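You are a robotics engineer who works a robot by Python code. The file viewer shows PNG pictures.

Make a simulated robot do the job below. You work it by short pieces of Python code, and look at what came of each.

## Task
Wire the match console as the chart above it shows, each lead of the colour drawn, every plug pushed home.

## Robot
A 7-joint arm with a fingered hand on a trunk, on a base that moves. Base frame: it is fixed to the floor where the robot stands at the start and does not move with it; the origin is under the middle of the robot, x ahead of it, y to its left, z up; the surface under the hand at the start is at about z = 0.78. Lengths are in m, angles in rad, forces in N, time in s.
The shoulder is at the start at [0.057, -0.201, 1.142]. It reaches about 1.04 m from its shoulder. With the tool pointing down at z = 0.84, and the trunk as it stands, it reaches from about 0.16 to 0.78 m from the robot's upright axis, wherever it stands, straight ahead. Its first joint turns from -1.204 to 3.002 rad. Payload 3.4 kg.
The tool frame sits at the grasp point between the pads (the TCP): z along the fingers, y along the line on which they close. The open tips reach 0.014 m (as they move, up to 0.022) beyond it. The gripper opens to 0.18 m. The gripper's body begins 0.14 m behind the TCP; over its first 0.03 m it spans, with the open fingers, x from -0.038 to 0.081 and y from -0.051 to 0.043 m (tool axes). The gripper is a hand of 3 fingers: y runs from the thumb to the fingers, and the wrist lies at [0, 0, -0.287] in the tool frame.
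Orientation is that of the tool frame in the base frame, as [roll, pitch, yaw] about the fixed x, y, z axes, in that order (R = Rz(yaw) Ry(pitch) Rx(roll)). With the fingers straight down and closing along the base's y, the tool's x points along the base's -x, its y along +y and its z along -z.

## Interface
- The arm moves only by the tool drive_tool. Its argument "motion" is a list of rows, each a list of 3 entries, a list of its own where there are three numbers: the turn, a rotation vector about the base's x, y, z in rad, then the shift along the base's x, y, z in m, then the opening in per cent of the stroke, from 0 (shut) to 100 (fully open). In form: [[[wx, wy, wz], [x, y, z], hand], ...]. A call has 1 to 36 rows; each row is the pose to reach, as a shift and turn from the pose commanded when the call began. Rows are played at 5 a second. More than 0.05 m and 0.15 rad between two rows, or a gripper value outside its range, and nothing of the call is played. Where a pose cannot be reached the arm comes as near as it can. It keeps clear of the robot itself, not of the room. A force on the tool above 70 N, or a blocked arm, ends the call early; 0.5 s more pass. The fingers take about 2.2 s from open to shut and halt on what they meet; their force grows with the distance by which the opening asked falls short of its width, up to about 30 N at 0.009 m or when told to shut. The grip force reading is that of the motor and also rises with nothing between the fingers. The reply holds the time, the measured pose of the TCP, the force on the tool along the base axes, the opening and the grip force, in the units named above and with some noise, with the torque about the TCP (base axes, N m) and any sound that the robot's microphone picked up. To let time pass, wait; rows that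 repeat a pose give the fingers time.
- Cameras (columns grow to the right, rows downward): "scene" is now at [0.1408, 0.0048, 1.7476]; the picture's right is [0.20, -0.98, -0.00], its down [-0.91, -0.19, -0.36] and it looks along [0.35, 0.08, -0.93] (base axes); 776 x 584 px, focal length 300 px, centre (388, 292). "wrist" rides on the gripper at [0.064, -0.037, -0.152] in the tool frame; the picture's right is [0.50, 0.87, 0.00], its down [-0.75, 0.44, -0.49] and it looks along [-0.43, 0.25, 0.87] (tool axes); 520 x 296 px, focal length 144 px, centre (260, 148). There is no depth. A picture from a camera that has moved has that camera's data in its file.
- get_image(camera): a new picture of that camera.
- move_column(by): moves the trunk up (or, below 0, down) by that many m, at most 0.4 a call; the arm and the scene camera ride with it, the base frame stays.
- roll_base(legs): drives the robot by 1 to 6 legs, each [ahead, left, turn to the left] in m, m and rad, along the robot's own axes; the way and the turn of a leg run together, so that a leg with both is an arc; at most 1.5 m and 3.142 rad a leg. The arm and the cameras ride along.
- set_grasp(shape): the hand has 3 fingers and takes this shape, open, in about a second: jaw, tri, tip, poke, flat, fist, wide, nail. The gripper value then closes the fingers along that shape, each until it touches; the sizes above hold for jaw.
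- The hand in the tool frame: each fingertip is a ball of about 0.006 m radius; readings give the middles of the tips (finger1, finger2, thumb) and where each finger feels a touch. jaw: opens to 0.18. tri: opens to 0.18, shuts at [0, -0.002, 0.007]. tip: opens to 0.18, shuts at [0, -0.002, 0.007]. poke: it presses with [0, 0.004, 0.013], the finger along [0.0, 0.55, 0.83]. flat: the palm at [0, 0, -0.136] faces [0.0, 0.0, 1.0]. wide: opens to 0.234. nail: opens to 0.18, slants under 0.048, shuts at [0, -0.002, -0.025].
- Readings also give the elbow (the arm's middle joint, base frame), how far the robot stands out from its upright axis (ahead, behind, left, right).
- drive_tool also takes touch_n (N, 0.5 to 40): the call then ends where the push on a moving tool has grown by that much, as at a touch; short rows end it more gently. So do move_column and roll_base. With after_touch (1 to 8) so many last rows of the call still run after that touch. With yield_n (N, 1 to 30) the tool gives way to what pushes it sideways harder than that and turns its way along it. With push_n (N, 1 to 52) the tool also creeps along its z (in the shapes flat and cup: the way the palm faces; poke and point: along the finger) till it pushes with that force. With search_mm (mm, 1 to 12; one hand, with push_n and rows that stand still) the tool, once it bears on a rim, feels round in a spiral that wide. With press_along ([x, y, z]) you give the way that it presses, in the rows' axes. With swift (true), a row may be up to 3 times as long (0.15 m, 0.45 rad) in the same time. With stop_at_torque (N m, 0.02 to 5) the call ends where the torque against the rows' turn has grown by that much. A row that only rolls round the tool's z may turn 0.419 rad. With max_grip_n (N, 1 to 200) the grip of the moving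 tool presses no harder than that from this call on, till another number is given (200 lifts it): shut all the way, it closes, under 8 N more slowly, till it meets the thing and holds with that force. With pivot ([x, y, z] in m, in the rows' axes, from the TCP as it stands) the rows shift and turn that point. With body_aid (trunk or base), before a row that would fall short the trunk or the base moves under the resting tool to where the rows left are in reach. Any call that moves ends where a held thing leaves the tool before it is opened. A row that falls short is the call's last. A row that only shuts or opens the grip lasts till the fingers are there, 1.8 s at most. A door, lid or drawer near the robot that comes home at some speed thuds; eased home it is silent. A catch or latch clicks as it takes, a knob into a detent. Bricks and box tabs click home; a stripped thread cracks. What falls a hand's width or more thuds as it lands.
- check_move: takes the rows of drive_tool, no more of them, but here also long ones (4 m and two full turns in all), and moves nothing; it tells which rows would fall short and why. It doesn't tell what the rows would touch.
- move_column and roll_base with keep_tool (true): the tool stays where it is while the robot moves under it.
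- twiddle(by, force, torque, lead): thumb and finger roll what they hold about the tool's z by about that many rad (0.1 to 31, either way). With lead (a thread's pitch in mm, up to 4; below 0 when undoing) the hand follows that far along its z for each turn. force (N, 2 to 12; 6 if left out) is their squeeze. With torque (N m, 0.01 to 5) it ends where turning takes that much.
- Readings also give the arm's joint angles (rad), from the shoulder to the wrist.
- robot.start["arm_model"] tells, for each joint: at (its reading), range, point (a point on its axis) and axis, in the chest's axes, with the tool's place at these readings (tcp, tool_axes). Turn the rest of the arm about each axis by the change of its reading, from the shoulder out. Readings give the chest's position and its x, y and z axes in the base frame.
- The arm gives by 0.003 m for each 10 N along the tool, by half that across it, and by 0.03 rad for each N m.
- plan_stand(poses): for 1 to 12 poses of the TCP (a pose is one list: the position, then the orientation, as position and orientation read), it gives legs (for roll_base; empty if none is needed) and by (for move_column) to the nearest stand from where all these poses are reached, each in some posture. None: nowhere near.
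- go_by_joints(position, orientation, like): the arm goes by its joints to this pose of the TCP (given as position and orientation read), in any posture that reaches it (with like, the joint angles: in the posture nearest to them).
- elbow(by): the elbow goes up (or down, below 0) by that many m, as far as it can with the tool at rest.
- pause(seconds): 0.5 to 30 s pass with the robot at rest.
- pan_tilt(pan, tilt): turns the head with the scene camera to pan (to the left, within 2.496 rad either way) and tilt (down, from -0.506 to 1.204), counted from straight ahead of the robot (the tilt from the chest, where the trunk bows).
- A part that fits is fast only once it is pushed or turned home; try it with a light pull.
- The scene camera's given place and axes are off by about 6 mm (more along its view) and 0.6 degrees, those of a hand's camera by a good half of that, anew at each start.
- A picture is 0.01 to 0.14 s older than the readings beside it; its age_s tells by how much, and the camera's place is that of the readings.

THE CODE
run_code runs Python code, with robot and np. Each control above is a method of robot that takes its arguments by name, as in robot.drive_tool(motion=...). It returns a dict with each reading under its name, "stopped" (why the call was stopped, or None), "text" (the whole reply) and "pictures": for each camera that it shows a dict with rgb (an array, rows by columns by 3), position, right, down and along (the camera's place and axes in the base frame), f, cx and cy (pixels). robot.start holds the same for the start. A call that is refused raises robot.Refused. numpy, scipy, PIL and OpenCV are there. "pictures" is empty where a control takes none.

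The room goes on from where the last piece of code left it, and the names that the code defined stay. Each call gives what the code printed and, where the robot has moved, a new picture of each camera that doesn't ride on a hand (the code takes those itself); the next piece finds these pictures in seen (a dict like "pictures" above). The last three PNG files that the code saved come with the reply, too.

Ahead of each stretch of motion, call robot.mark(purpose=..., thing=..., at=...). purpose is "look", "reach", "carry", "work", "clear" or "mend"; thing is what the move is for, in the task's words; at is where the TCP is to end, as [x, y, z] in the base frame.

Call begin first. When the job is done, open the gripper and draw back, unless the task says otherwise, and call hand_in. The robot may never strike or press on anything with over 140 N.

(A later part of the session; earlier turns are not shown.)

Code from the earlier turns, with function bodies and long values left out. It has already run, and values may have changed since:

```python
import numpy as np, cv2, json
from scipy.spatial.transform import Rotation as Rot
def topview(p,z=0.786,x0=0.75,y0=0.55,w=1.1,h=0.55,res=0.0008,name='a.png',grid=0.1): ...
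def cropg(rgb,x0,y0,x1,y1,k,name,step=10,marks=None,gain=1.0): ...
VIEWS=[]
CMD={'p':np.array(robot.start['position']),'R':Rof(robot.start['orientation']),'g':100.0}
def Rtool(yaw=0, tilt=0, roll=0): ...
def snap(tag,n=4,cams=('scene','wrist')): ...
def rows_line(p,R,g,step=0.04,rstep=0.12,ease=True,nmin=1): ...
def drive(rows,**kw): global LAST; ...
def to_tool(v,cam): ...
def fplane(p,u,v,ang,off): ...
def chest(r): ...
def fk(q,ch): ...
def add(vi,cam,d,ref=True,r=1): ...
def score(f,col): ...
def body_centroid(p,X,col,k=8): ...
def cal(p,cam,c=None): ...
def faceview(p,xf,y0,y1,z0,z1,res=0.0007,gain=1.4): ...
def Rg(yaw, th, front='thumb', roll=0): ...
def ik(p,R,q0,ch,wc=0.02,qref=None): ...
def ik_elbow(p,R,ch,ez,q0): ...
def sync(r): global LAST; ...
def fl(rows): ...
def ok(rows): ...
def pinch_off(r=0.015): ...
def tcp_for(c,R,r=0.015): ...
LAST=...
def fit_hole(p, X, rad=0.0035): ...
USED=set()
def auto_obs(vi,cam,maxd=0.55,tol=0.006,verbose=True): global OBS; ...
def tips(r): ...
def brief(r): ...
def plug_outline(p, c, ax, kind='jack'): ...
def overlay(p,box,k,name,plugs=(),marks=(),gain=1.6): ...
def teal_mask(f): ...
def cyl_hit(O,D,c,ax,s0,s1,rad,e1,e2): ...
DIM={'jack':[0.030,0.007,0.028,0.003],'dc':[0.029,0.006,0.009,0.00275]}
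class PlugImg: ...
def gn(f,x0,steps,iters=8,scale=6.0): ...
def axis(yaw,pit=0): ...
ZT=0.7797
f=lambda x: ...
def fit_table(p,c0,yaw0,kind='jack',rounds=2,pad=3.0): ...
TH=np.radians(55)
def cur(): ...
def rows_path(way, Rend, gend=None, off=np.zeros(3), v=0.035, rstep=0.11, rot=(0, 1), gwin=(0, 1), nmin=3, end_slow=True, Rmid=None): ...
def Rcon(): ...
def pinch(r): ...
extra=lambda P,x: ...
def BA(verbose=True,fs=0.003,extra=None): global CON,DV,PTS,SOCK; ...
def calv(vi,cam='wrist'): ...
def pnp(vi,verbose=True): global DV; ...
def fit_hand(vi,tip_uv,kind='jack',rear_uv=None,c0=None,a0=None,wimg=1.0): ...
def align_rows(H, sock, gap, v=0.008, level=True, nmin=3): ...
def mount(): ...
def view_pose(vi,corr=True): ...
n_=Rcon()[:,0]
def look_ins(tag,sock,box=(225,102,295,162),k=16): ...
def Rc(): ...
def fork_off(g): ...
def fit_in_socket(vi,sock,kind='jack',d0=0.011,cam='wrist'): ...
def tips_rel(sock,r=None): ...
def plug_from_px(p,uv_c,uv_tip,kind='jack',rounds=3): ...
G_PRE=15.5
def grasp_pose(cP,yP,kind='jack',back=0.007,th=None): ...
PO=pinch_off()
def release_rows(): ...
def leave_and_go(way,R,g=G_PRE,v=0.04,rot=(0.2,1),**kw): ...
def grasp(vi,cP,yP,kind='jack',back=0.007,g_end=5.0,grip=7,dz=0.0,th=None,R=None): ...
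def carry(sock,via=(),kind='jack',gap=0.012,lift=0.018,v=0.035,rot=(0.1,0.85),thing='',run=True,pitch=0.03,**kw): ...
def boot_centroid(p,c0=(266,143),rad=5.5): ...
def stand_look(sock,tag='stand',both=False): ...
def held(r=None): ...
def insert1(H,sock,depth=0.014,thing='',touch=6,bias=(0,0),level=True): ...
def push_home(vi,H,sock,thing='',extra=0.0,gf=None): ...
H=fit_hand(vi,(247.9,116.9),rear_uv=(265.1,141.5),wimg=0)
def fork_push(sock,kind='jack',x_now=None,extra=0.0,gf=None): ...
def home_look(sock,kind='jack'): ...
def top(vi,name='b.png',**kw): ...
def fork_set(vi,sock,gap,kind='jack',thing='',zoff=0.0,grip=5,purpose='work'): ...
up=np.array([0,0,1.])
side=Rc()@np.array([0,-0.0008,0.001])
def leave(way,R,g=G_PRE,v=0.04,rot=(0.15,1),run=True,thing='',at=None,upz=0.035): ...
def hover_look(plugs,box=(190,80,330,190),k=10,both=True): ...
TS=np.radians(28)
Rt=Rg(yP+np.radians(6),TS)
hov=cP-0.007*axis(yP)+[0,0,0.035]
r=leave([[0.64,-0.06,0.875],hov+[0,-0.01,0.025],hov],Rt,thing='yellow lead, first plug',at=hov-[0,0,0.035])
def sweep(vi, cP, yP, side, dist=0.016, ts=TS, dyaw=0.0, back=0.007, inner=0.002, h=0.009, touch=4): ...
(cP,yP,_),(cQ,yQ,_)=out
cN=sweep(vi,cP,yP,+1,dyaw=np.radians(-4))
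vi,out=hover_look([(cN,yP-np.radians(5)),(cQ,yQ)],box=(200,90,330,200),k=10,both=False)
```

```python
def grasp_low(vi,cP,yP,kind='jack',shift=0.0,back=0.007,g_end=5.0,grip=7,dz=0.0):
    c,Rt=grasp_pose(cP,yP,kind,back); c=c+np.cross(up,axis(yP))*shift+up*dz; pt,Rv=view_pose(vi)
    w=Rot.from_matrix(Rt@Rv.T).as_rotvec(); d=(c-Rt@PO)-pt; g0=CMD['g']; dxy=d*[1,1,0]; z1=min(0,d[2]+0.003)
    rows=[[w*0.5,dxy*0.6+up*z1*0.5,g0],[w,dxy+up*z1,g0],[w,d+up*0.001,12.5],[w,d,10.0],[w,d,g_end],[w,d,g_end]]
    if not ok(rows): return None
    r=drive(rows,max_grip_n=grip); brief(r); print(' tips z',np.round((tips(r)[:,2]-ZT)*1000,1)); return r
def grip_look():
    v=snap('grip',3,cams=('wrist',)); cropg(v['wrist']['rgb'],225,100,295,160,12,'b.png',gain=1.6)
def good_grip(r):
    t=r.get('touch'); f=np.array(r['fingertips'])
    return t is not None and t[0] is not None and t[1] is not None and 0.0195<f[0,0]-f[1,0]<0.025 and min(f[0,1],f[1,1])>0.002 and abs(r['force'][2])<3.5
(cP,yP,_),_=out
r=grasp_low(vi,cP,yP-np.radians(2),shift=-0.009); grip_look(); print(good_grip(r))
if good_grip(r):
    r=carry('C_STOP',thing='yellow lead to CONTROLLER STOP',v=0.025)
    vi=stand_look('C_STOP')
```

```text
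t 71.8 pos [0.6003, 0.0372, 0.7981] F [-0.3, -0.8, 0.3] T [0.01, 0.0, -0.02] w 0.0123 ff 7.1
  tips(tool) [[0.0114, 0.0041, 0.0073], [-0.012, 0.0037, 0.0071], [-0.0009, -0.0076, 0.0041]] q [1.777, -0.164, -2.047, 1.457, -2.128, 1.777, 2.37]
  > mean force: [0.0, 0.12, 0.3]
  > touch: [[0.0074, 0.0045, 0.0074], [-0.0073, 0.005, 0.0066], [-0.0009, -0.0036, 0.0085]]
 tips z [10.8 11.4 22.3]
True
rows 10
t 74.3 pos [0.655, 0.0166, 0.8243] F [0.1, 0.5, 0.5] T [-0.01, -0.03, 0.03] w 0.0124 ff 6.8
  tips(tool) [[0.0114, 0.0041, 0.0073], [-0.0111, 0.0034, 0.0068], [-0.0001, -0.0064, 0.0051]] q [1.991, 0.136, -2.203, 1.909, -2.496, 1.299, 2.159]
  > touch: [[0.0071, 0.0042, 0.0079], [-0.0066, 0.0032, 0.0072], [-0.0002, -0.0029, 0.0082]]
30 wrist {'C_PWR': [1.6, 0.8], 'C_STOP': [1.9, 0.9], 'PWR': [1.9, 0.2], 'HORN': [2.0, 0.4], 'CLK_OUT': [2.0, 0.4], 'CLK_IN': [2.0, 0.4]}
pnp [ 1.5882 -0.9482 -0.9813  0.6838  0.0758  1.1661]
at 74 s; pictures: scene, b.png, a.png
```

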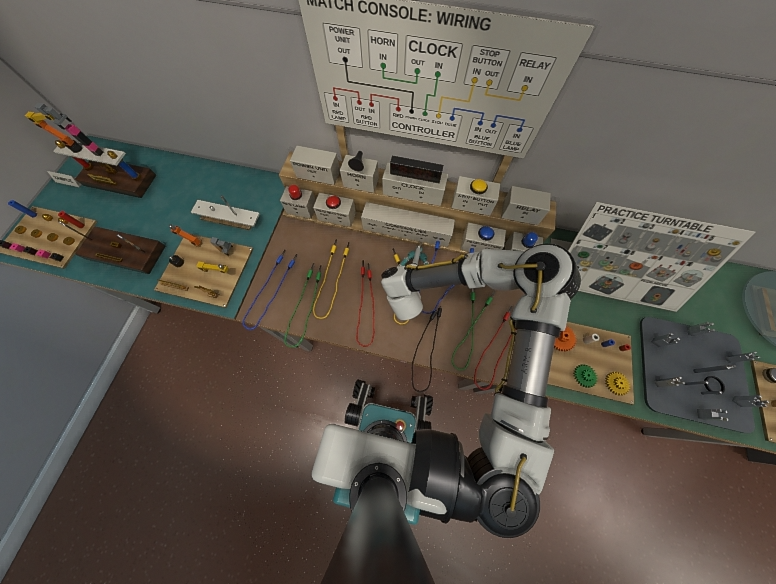

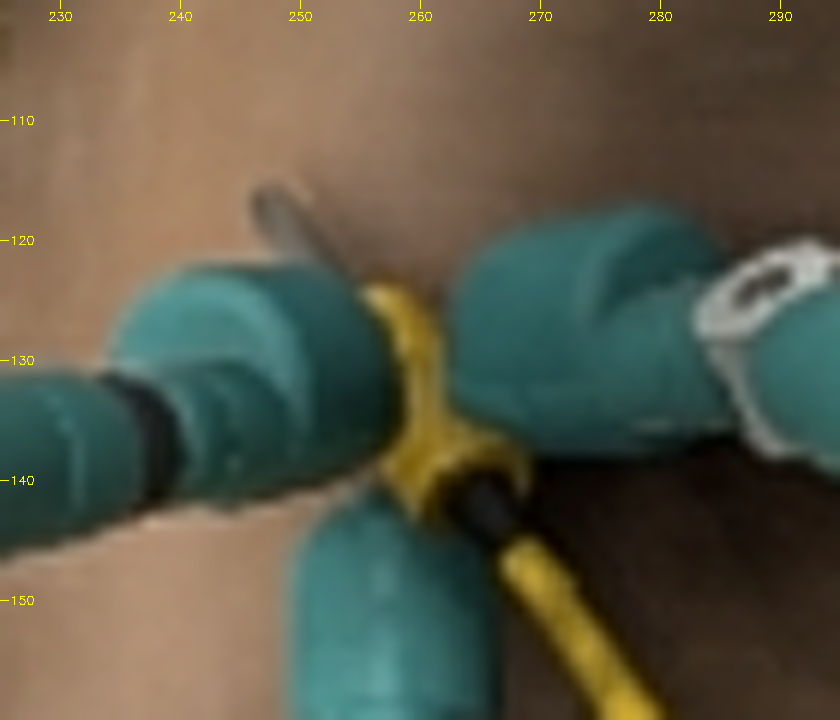

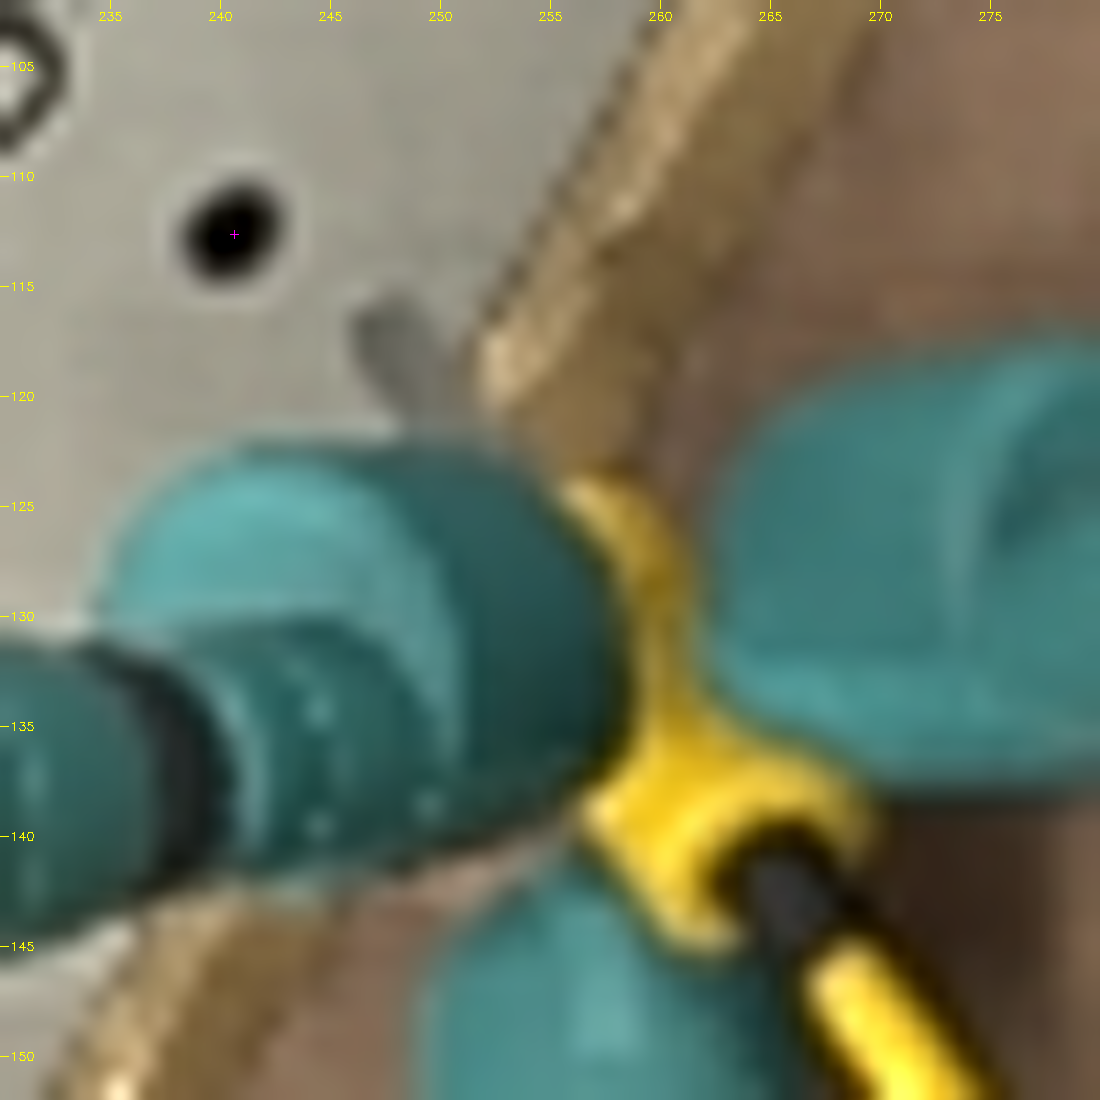

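```python
def insert1(H,sock,depth=0.017,thing='',touch=10,bias=(0,0),level=True,grip=10,g_in=2.5):
    cr=np.cross(H['a'],n_); w=cr/max(np.linalg.norm(cr),1e-9)*np.arcsin(np.linalg.norm(cr))*(1 if level else 0)
    e=Rc().T@(H['tip']-SOCK[sock]); print('tip - socket',np.round(e*1000,1)); arm=H['Rt']@H['tip_t']; g=CMD['g']
    def row(x,s): return [w*s,Rc()@np.array([x-e[0],(bias[0]-e[1])*s,(bias[1]-e[2])*s])+arm-Rot.from_rotvec(w*s).as_matrix()@arm,g if x<0.004 else g_in]
    x0=min(e[0],-0.005); n=max(2,int(np.ceil(max(np.hypot(e[1],e[2])/0.003,(-0.005-x0)/0.004,np.linalg.norm(w)/0.04))))
    rows=[row(e[0]+(-0.005-e[0])*i/n,i/n) for i in range(1,n+1)]
    rows+=[row(x,1) for x in np.arange(-0.003,depth+1e-4,0.003)]; rows[-1]=row(depth,1)
    if not ok(rows): return None
    robot.mark(purpose='work',thing=thing,at=list(map(float,cur()[0]+rows[-1][1])))
    r=drive(rows,touch_n=touch,max_grip_n=grip); brief(r); USED.add(sock)
    for k in range(3):
        v=snap('in',3,cams=('wrist',)); vi=len(VIEWS)-1; pnp(vi,False); pt,Rt=view_pose(vi); e2=Rc().T@(pt+Rt@H['tip_t']-SOCK[sock]); print('tip now',np.round(e2*1000,1))
        if r['stopped'] and 'left the tool' in r['text'] and held(r) and e2[0]<depth-0.006:
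            m=int(np.ceil((depth-e2[0])/0.003)); r=drive([[[0,0,0],n_*(depth-e2[0])*i/m,g_in] for i in range(1,m+1)],touch_n=touch); brief(r)
        else: break
    return vi,e2
def rear_depth(vi,sock,kind='jack',d0=0.016):
    return fit_in_socket(vi,sock,kind,d0=d0)
def fork_home(vi,sock,gap,kind='jack',thing='',z0=0.002,z1=0.0035,grip=4,over=0.004,purpose='work'):
    pt,Rt=view_pose(vi); L=DIM[kind][0]; fk0=Rc().T@(pt+Rt@np.array([0,0.0055,0.0068])-SOCK[sock]); xb=-(gap+L+0.0072)
    if LAST['stopped'] is None: fk0[0]+=-0.00045*(np.array(LAST['force'])@n_)
    def row(x,s,g,z=z0): return [[0,0,0],Rc()@np.array([x-fk0[0],-fk0[1]*s,(z-fk0[2])*s]),g]
    n=max(2,int(np.ceil(abs(xb-fk0[0])/0.009))); x1=fk0[0]-0.003
    rows=[row(x1,0,13)]+[row(x1+(xb-x1)*i/n,min(1,i/2),13) for i in range(1,n+1)]+[row(xb,1,7),row(xb,1,0),row(xb,1,0)]
    robot.mark(purpose=purpose,thing=thing,at=list(map(float,cur()[0]+row(-L-0.005,1,0)[1])))
    r=drive(rows,max_grip_n=grip); brief(r); t=tips_rel(sock); print(np.round(t,1).tolist())
    f=np.array(r['fingertips'])
    if r['stopped'] or f[0,0]-f[1,0]>0.0195: print('fork not seated'); return False
    xe=-L+over; x=xb; snapd=False
    for k in range(3):
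        m=max(1,int(np.ceil((xe-x)/0.005))); zz=(z1-z0)*(xe-x)/(xe-xb)
        r=drive([[[0,0,0],n_*(xe-x)*i/m+up*zz*i/m,0] for i in range(1,m+1)],max_grip_n=grip); brief(r); snapd|='snap' in r['text']
        if not(r['stopped'] and 'left the tool' in r['text']): break
        x=tips_rel(sock)[:2,0].mean()/1000
    print(np.round(tips_rel(sock),1).tolist(),'SNAP' if snapd else 'no snap'); return snapd
def plug_in(vi,sock,tip_uv,rear_uv,thing,kind='jack'):
    global H
    H=fit_hand(vi,tip_uv,kind=kind,rear_uv=rear_uv,wimg=0)
    vi,e2=insert1(H,sock,thing=thing)
    if e2[0]>0.009 and held():
        g=fit_in_socket(vi,sock,d0=0.030-e2[0]); print('gap by picture',g,'by pose',0.030-e2[0])
        gap=0.030-e2[0]+0.001
        if gap<g<gap+0.004: gap=g
        fork_home(vi,sock,gap,thing=thing); vi=home_look(sock); top(vi)
    else: look_ins('chk',sock)
    return len(VIEWS)-1
vi=plug_in(vi,'C_STOP',(247.8,117.1),(264.9,141.4),'yellow plug into CONTROLLER STOP')
```

```text
plug c [0.6668 0.0159 0.8148] yaw-con -2.0 pitch -1.8 pinch from front 0.0208 prior res [ 0.2  0.2 -0.4 -0.3 -0.   0.  -0.1  0.1]
tip - socket [-13.3  -3.2  -3.3]
t 76.7 pos [0.6821, 0.0186, 0.8244] F [-8.7, 0.1, 1.5] T [0.01, 0.06, -0.03] w 0.0134 ff 10.1
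  tips(tool) [[0.0114, 0.0048, 0.0065], [-0.0116, 0.005, 0.0068], [-0.0001, -0.0047, 0.0033]] q [1.984, 0.148, -2.224, 1.857, -2.548, 1.227, 2.128]
  > touch: [[0.0062, 0.0046, 0.0059], [-0.0069, 0.005, 0.0056], [-0.0001, -0.0019, 0.0077]]
tip now [13.3  0.9  0.5]
gap by picture 0.018720501417001146 by pose 0.016720501417001137
t 79.5 pos [0.6665, 0.0173, 0.8287] F [0.7, 1.2, 1.4] T [0.01, -0.05, 0.0] w 0.0014 ff 3.4
  tips(tool) [[0.0077, 0.0045, 0.007], [-0.0069, 0.0039, 0.0057], [-0.0001, -0.0023, 0.0073]] q [2.0, 0.145, -2.225, 1.911, -2.548, 1.269, 2.162]
  > mean force: [0.01, 0.13, 0.69]
[[-53.7, -7.8, 4.4], [-55.1, 6.8, 5.6], [-50.2, 0.2, 10.0]]
t 81.1 pos [0.6767, 0.0177, 0.8317] F [-40.2, -3.1, 13.5] T [-0.07, 0.49, -0.07] w 0.0056 ff 4.0
  tips(tool) [[0.0074, 0.0111, 0.0059], [-0.0087, 0.0105, 0.0062], [0.0, 0.0032, 0.0037]] q [2.0, 0.161, -2.213, 1.859, -2.512, 1.204, 2.098]
  > touch: [[0.0065, 0.0104, 0.0116], [-0.0067, 0.0109, 0.0123], [0.0, 0.0054, 0.0072]]
[[-48.2, -7.1, 2.4], [-48.4, 9.0, 2.7], [-46.1, 0.5, 10.2]] no snap
fork by picture [-49.2   0.9   1.3]
at 81 s; pictures: scene, a.png, b.png
```

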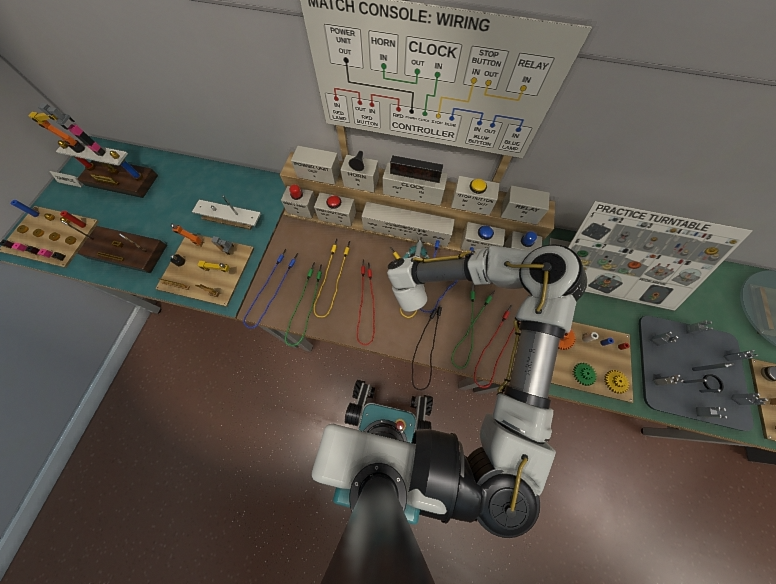

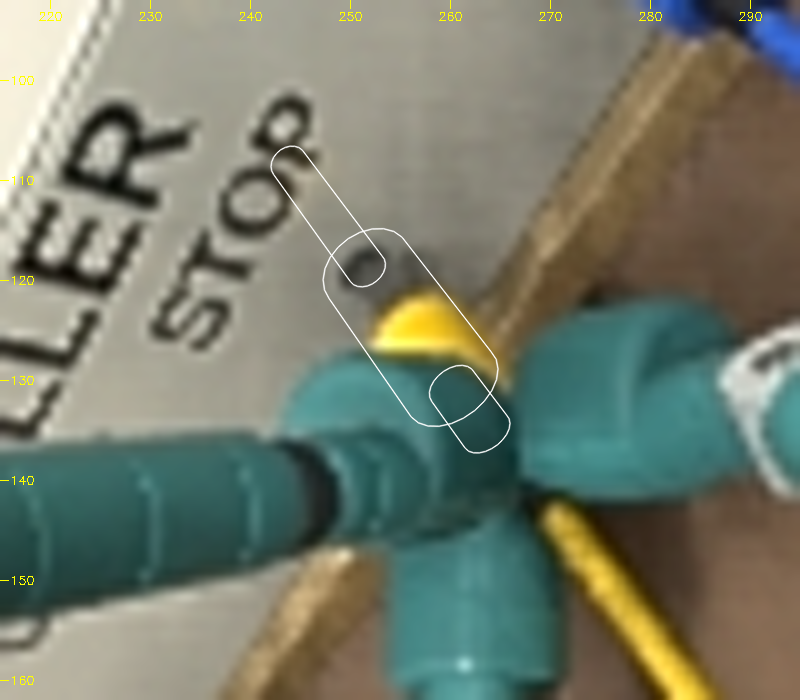

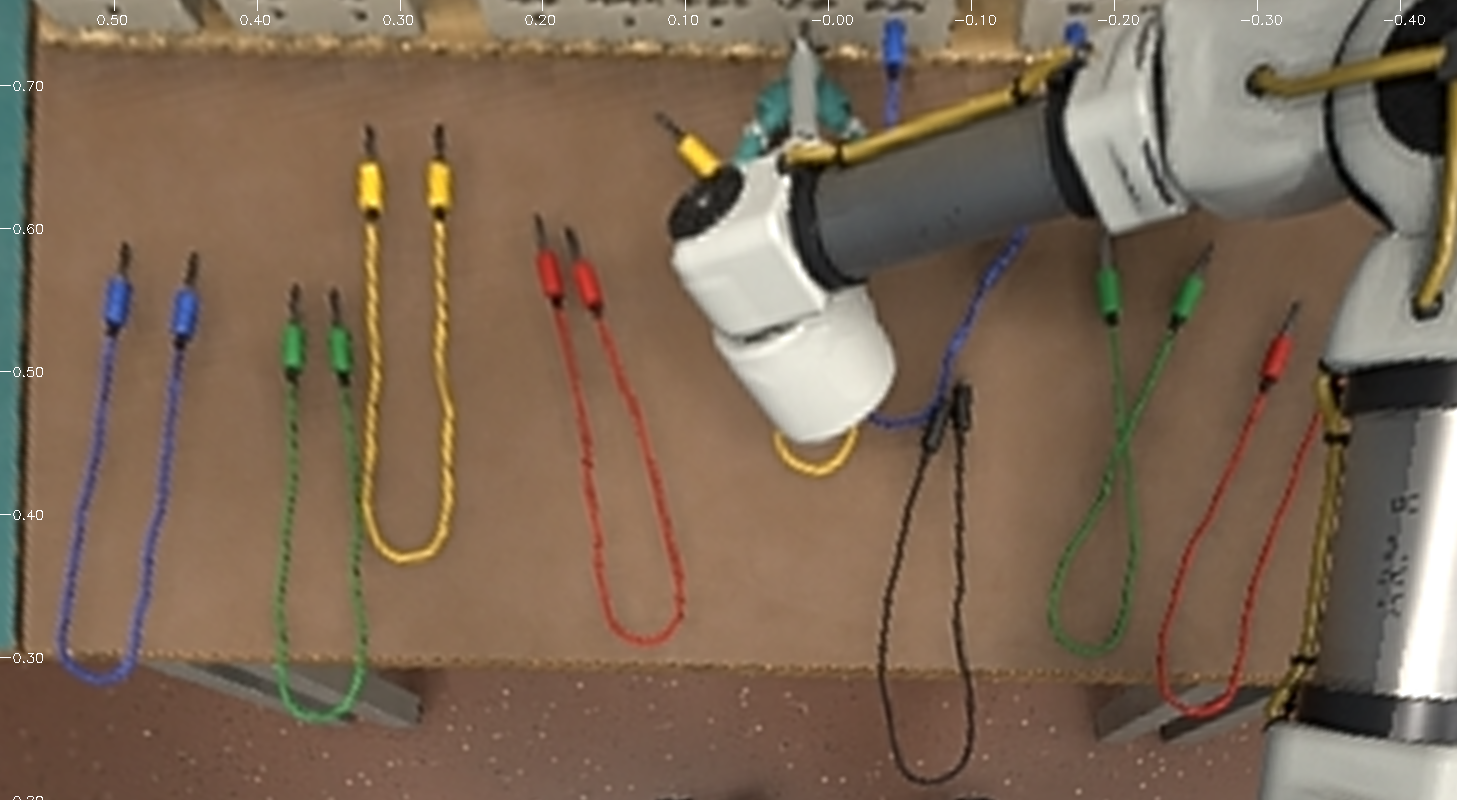

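```python
robot.mark(purpose='mend',thing='yellow plug into CONTROLLER STOP',at=list(map(float,cur()[0]-n_*0.003)))
r=drive([[[0,0,0],-n_*0.008+up*0.001,0],[[0,0,0],-n_*0.0135+up*0.002,0]],max_grip_n=4); brief(r); print(np.round(tips_rel('C_STOP'),1).tolist())
```

```text
t 82.0 pos [0.6781, 0.018, 0.8308] F [-12.6, 1.1, 3.2] T [-0.04, 0.12, -0.03] w 0.0033 ff 3.5
  tips(tool) [[0.0081, 0.0079, 0.0058], [-0.008, 0.0071, 0.0064], [-0.0002, 0.0014, 0.0046]] q [2.004, 0.157, -2.218, 1.874, -2.527, 1.222, 2.121]
  > touch: [[0.0062, 0.0081, 0.0117], [-0.0063, 0.007, 0.0122], [0.0009, 0.0045, 0.0084]]
[[-45.0, -7.3, 4.3], [-44.8, 8.8, 4.6], [-42.9, 1.1, 10.4]]
at 82 s; pictures: scene
```

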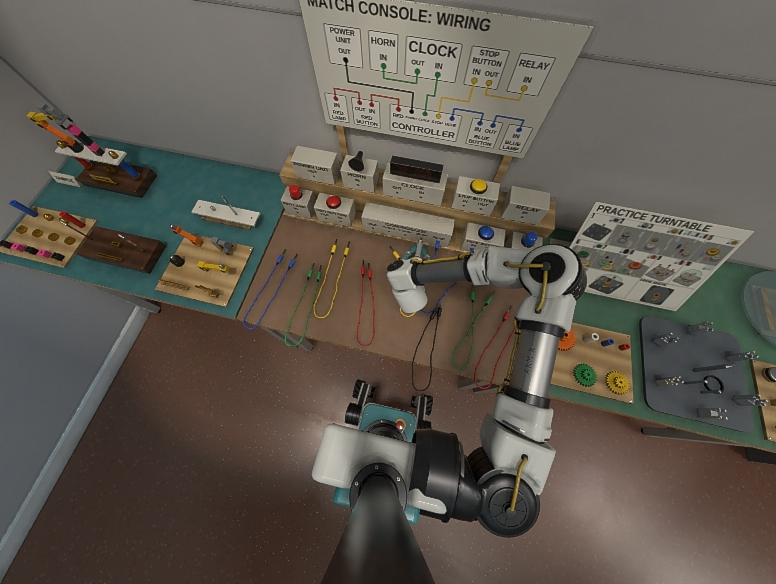

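```python
robot.mark(purpose='work',thing='yellow plug into CONTROLLER STOP',at=list(map(float,cur()[0]+n_*0.012)))
o0=cur()
r=drive([[[0,0,0],n_*0.003*i,0] for i in range(1,6)],max_grip_n=4,yield_n=1,touch_n=15); brief(r); print(np.round(tips_rel('C_STOP'),1).tolist())
print('turned',Rot.from_matrix(cur()[1]@o0[1].T).as_rotvec(),'moved',cur()[0]-o0[0])
vi=home_look('C_STOP')
```

```text
t 83.6 pos [0.6897, 0.017, 0.8335] F [-19.3, 0.1, 1.9] T [0.05, 0.24, -0.04] w 0.0027 ff 4.3
  tips(tool) [[0.0075, 0.0085, 0.0074], [-0.0084, 0.008, 0.007], [-0.0002, 0.0014, 0.0046]] q [1.988, 0.152, -2.22, 1.848, -2.555, 1.234, 2.126]
  > touch: [[0.007, 0.0091, 0.0123], [-0.0073, 0.0093, 0.0125], [0.0002, 0.0037, 0.0079]]
  > heard: snap
[[-32.1, -7.5, 5.7], [-32.7, 8.4, 6.2], [-31.2, 0.3, 13.2]]
turned [-0.0014 -0.032  -0.0119] moved [ 0.0116 -0.001   0.0027]
fork by picture [-33.   -0.1   4.9]
at 84 s; pictures: scene, a.png
```

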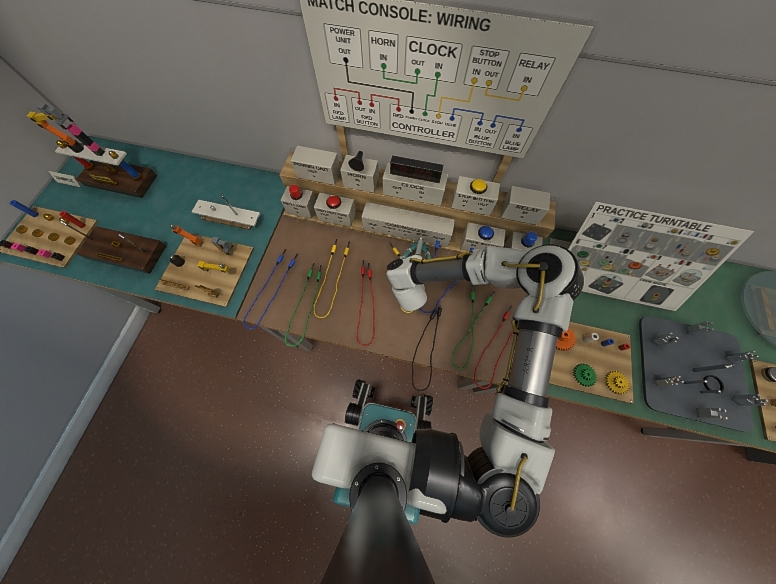

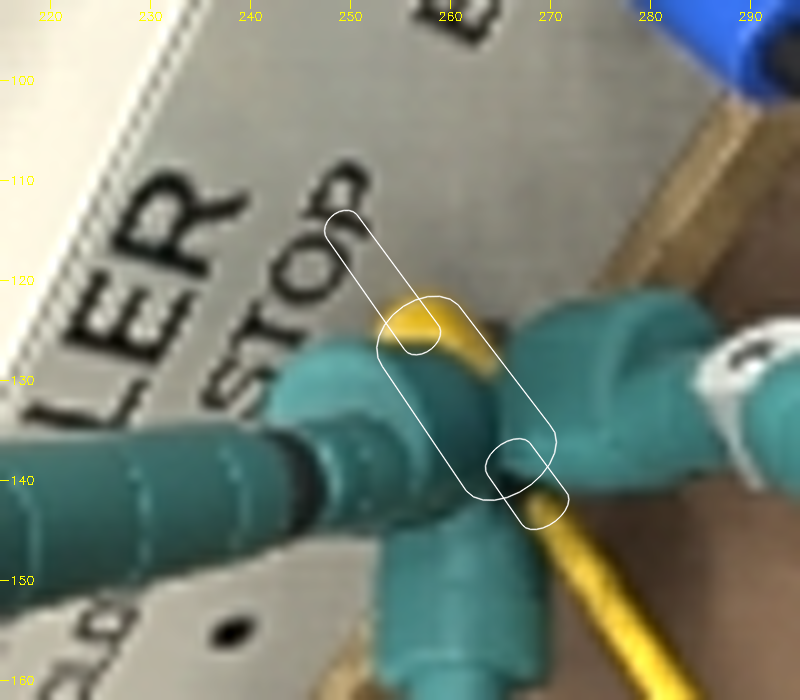

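```python
p=calv(vi); cropg(p['rgb'],160,100,400,296,5,'a.png',gain=1.6,step=20)
top(vi,x0=0.76,y0=0.25,w=0.45,h=0.4,res=0.0004,grid=0.05)
```

```text
at 84 s; pictures: a.png, b.png
```

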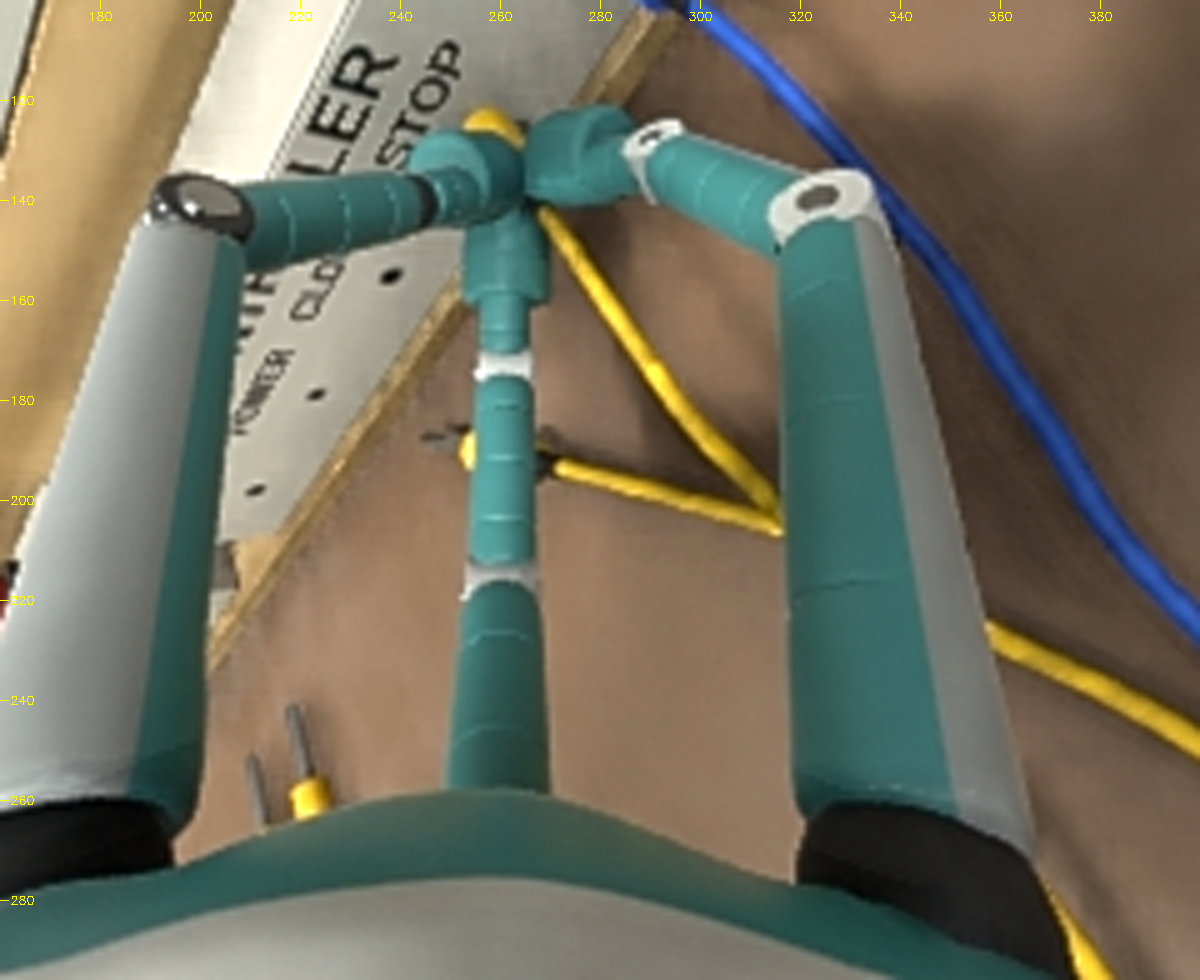

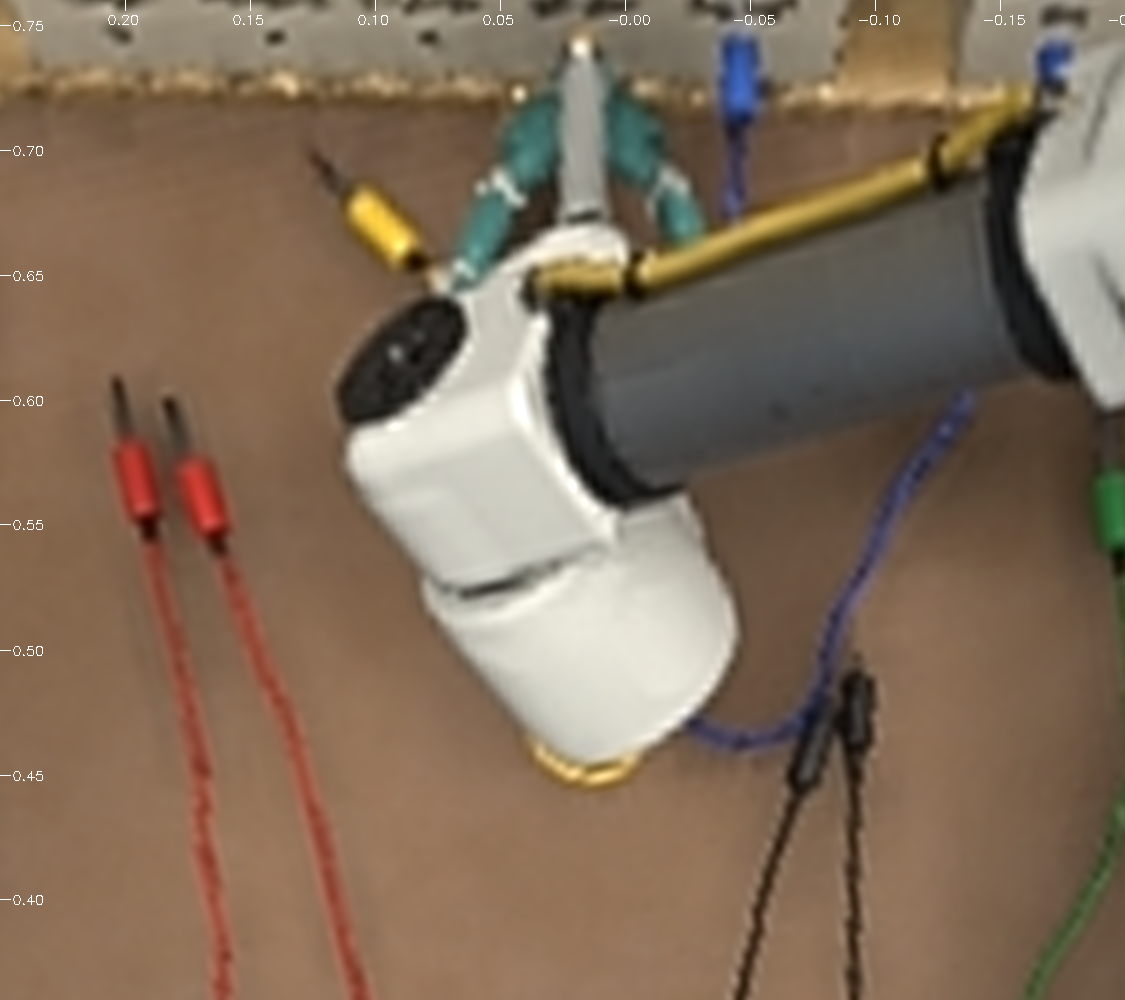

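```python
cP,yP=np.array([0.670,0.097,0.7867]),np.radians(44)
c,Rt=grasp_pose(cP,yP); hov=c+[0,0,0.028]
r=leave([hov+[-0.004,-0.012,0.03],hov],Rt,thing='yellow lead, second plug',at=c,v=0.03,rot=(0.25,0.9),upz=0.04)
if r: vi,out=hover_look([(cP,yP)],box=(180,40,380,190),k=7)
```

```text
t 86.8 pos [0.6663, 0.0894, 0.8245] F [-0.1, 0.8, 1.6] T [0.0, 0.0, -0.01] w 0.0272 ff 0.0
  tips(tool) [[0.0162, 0.0095, 0.0066], [-0.0185, 0.0106, 0.0075], [-0.0003, -0.0199, 0.0072]] q [1.895, 0.475, -2.093, 1.84, -2.648, 0.485, 1.417]
34 wrist {'RB_IN': [-2.3, 1.7], 'C_RED': [1.8, -0.5], 'C_PWR': [2.1, -0.6], 'C_CLK': [1.8, -0.6], 'PWR': [0.6, -0.2], 'HORN': [2.0, -0.1]}
pnp [ 0.8906 -0.6746 -1.348  -1.6496  0.2347 -0.4602]
[0.668  0.0954 0.7867] 46.41709808111134 8.040736128084493
at 87 s; pictures: scene, a.png
```

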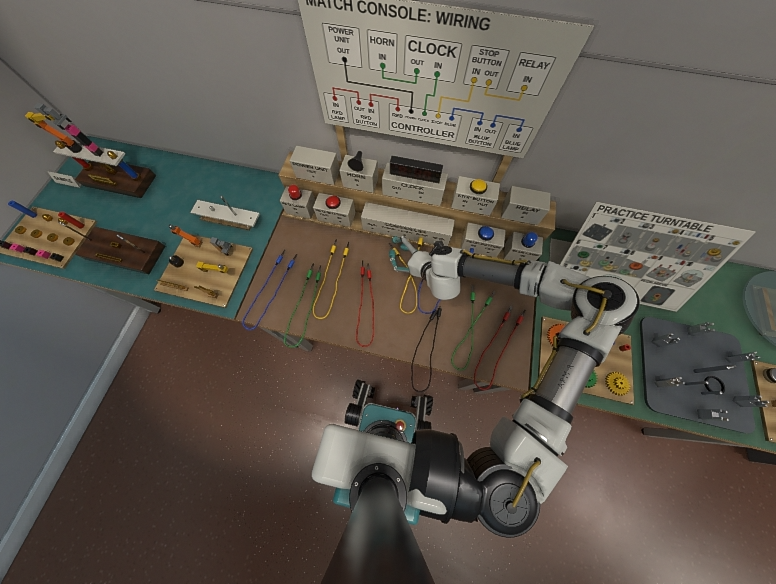

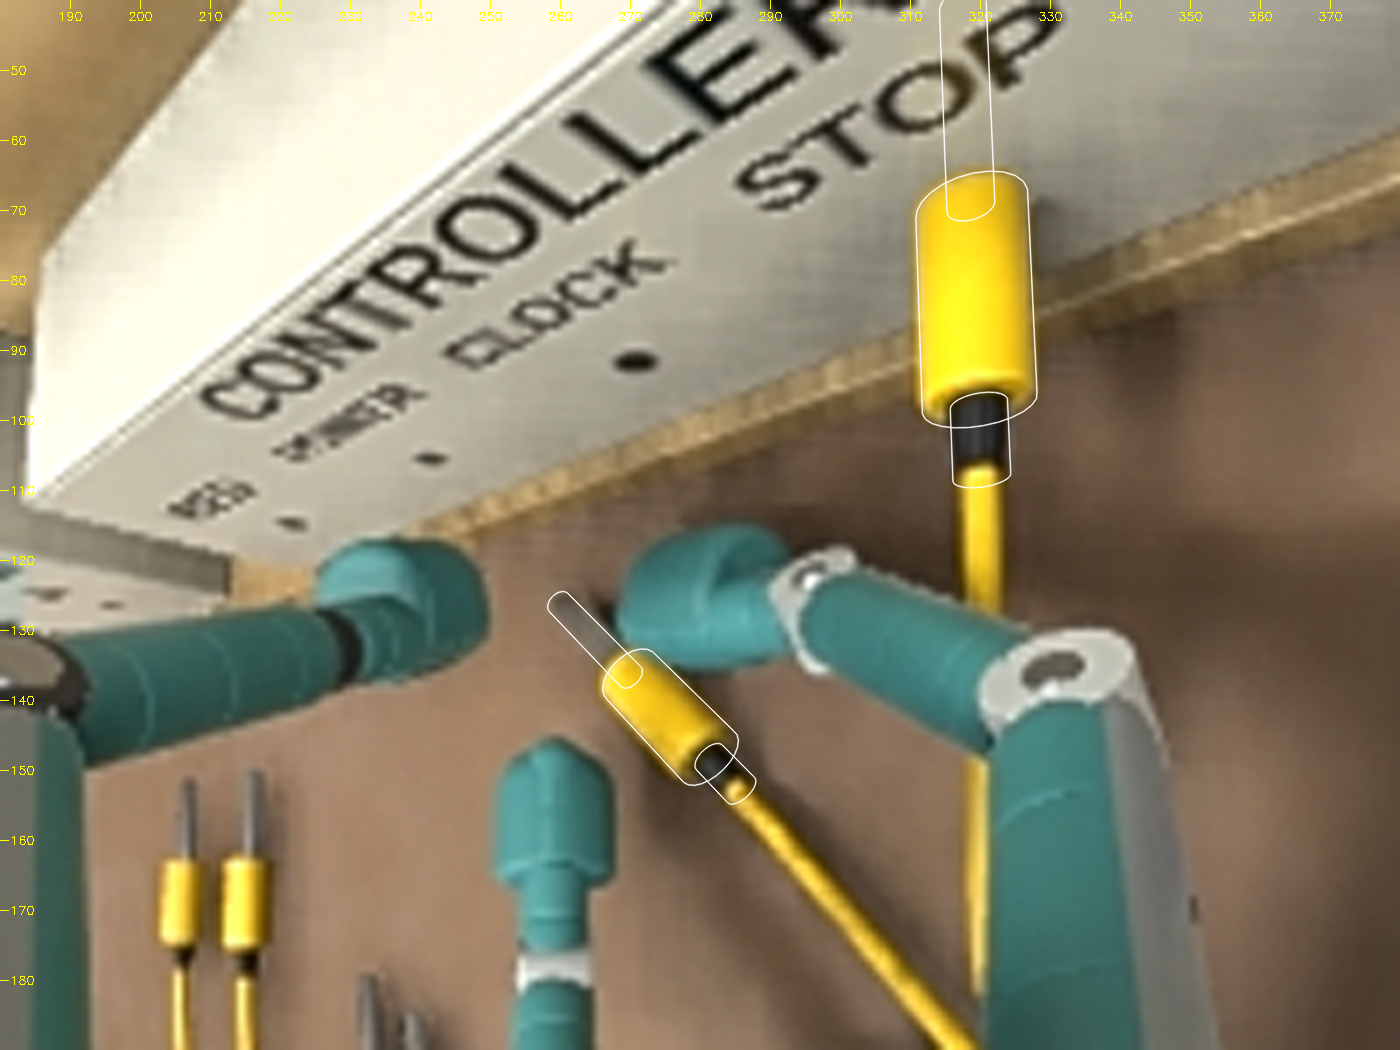

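```python
cP,yP,_=out[0]
r=grasp(vi,cP,yP); grip_look(); print(good_grip(r))
if good_grip(r):
    r=carry('ST_IN',via=[[0.645,0.06,0.87],[0.665,-0.03,0.935]],thing='yellow lead to STOP BUTTON IN',v=0.035,rot=(0.1,0.8))
    if r: vi=stand_look('ST_IN',both=True); top(vi,x0=0.8,y0=0.25,w=0.55,h=0.45,res=0.0006,grid=0.05)
```

```text
t 89.5 pos [0.6595, 0.0898, 0.7986] F [-0.9, -0.8, 1.2] T [-0.09, 0.0, 0.0] w 0.011 ff 6.9
  tips(tool) [[0.0112, 0.0046, 0.0062], [-0.0117, 0.0055, 0.006], [0.0, -0.0054, 0.0055]] q [1.777, 0.525, -2.009, 1.791, -2.559, 0.436, 1.185]
  > mean force: [-0.21, -0.19, 0.9]
  > touch: [[0.007, 0.0043, 0.0054], [-0.0067, 0.0052, 0.0062], [0.0004, -0.0026, 0.0083]]
 tips z [11.5 11.  20.2]
True
rows 14
t 92.1 pos [0.66, -0.018, 0.9371] F [0.5, 0.2, 0.9] T [-0.02, 0.0, 0.0] w 0.0089 ff 0.0
  tips(tool) [[0.0094, 0.0047, 0.0071], [-0.009, 0.0063, 0.0074], [-0.0001, -0.0102, 0.0069]] q [1.929, 0.572, -1.799, 2.082, -2.457, 1.29, 1.607]
  > stopped in row 11: the held thing left the tool; the commanded pose is now the measured one
code14:16: RuntimeWarning: invalid value encountered in divide
  rc=col[ring]; sat=np.abs(rc/rc.mean(1,keepdims=True)-np.median(rc/rc.mean(1,keepdims=True),0)).max()
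36 wrist {'RB_IN': [2.8, -1.0], 'C_RED': [2.3, -0.5], 'C_PWR': [2.1, -0.6], 'CLK_IN': [2.0, -0.5], 'ST_IN': [2.1, -0.3]}
pnp [ 0.6887 -0.8296 -1.2638  1.4007  0.2611  1.0223]
at 92 s; pictures: scene, a.png, b.png
```

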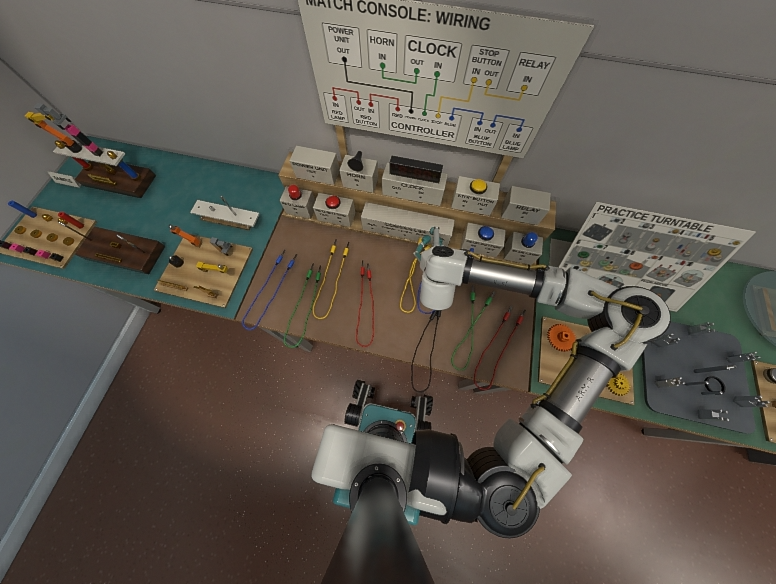

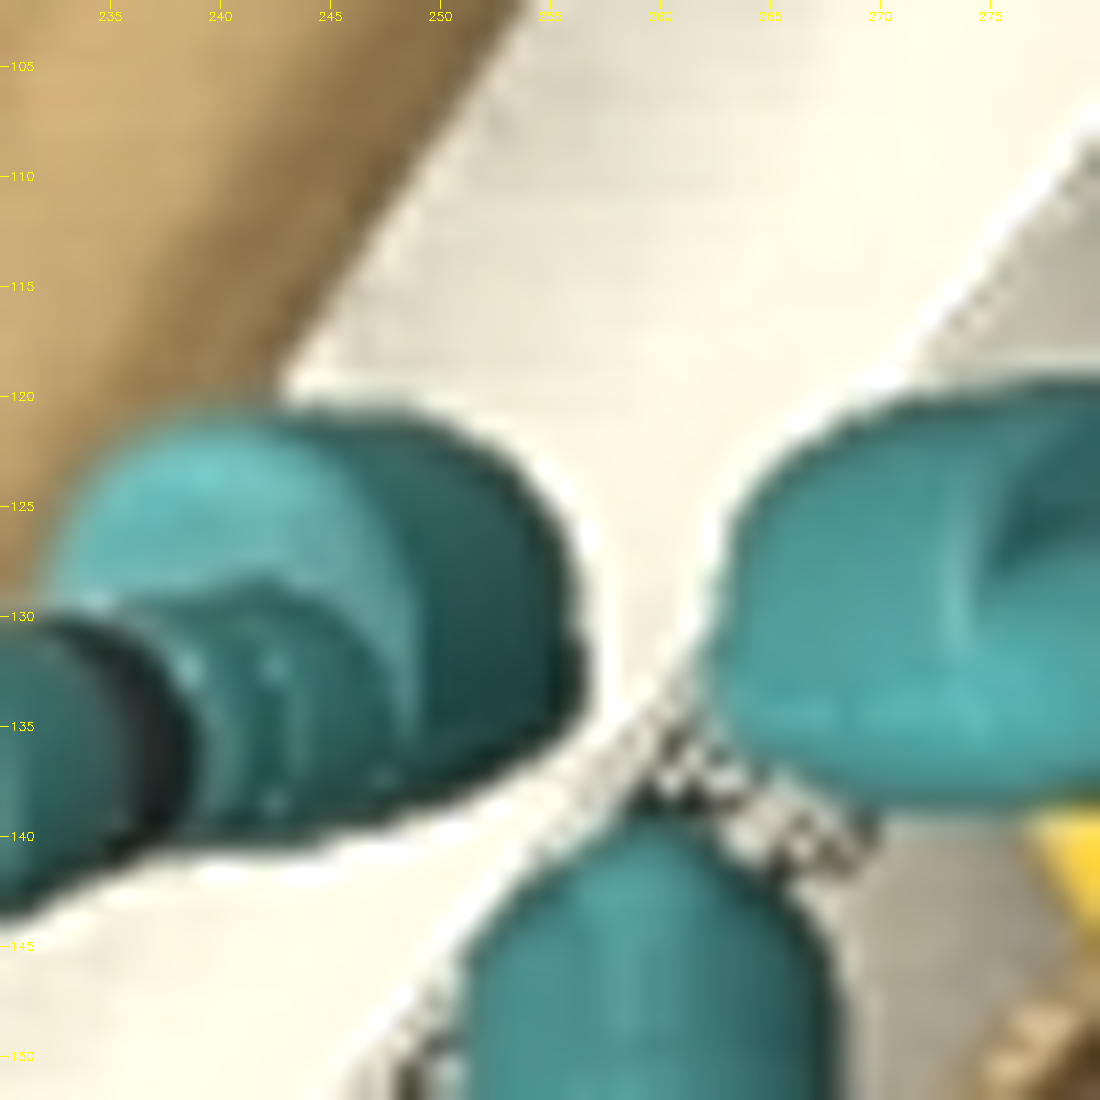

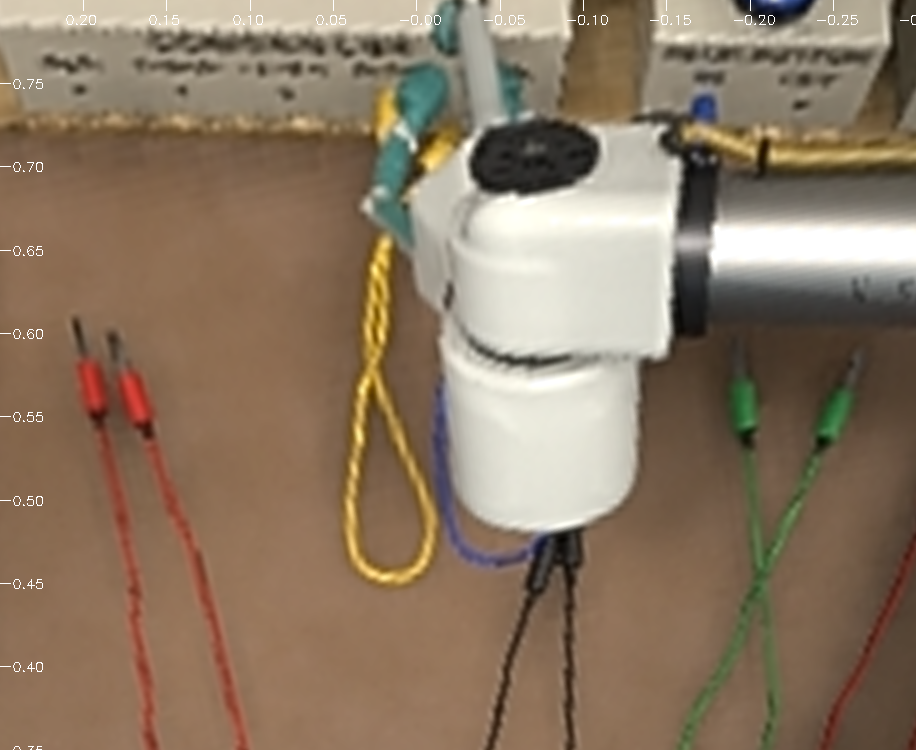

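```python
p=calv(vi); cropg(p['rgb'],240,60,440,280,5,'a.png',gain=1.6,step=20)
g=VIEWS[vi-1]['wrist']; cropg(g['rgb'],225,100,295,160,12,'b.png',gain=1.6)
p['rgb']=np.clip(p['f32']*1.5,0,255).astype(np.uint8); topview(p,z=0.7867,x0=0.76,y0=0.12,w=0.3,h=0.33,res=0.0003,name='c.png',grid=0.02);
```

```text
at 92 s; pictures: a.png, b.png, c.png
```

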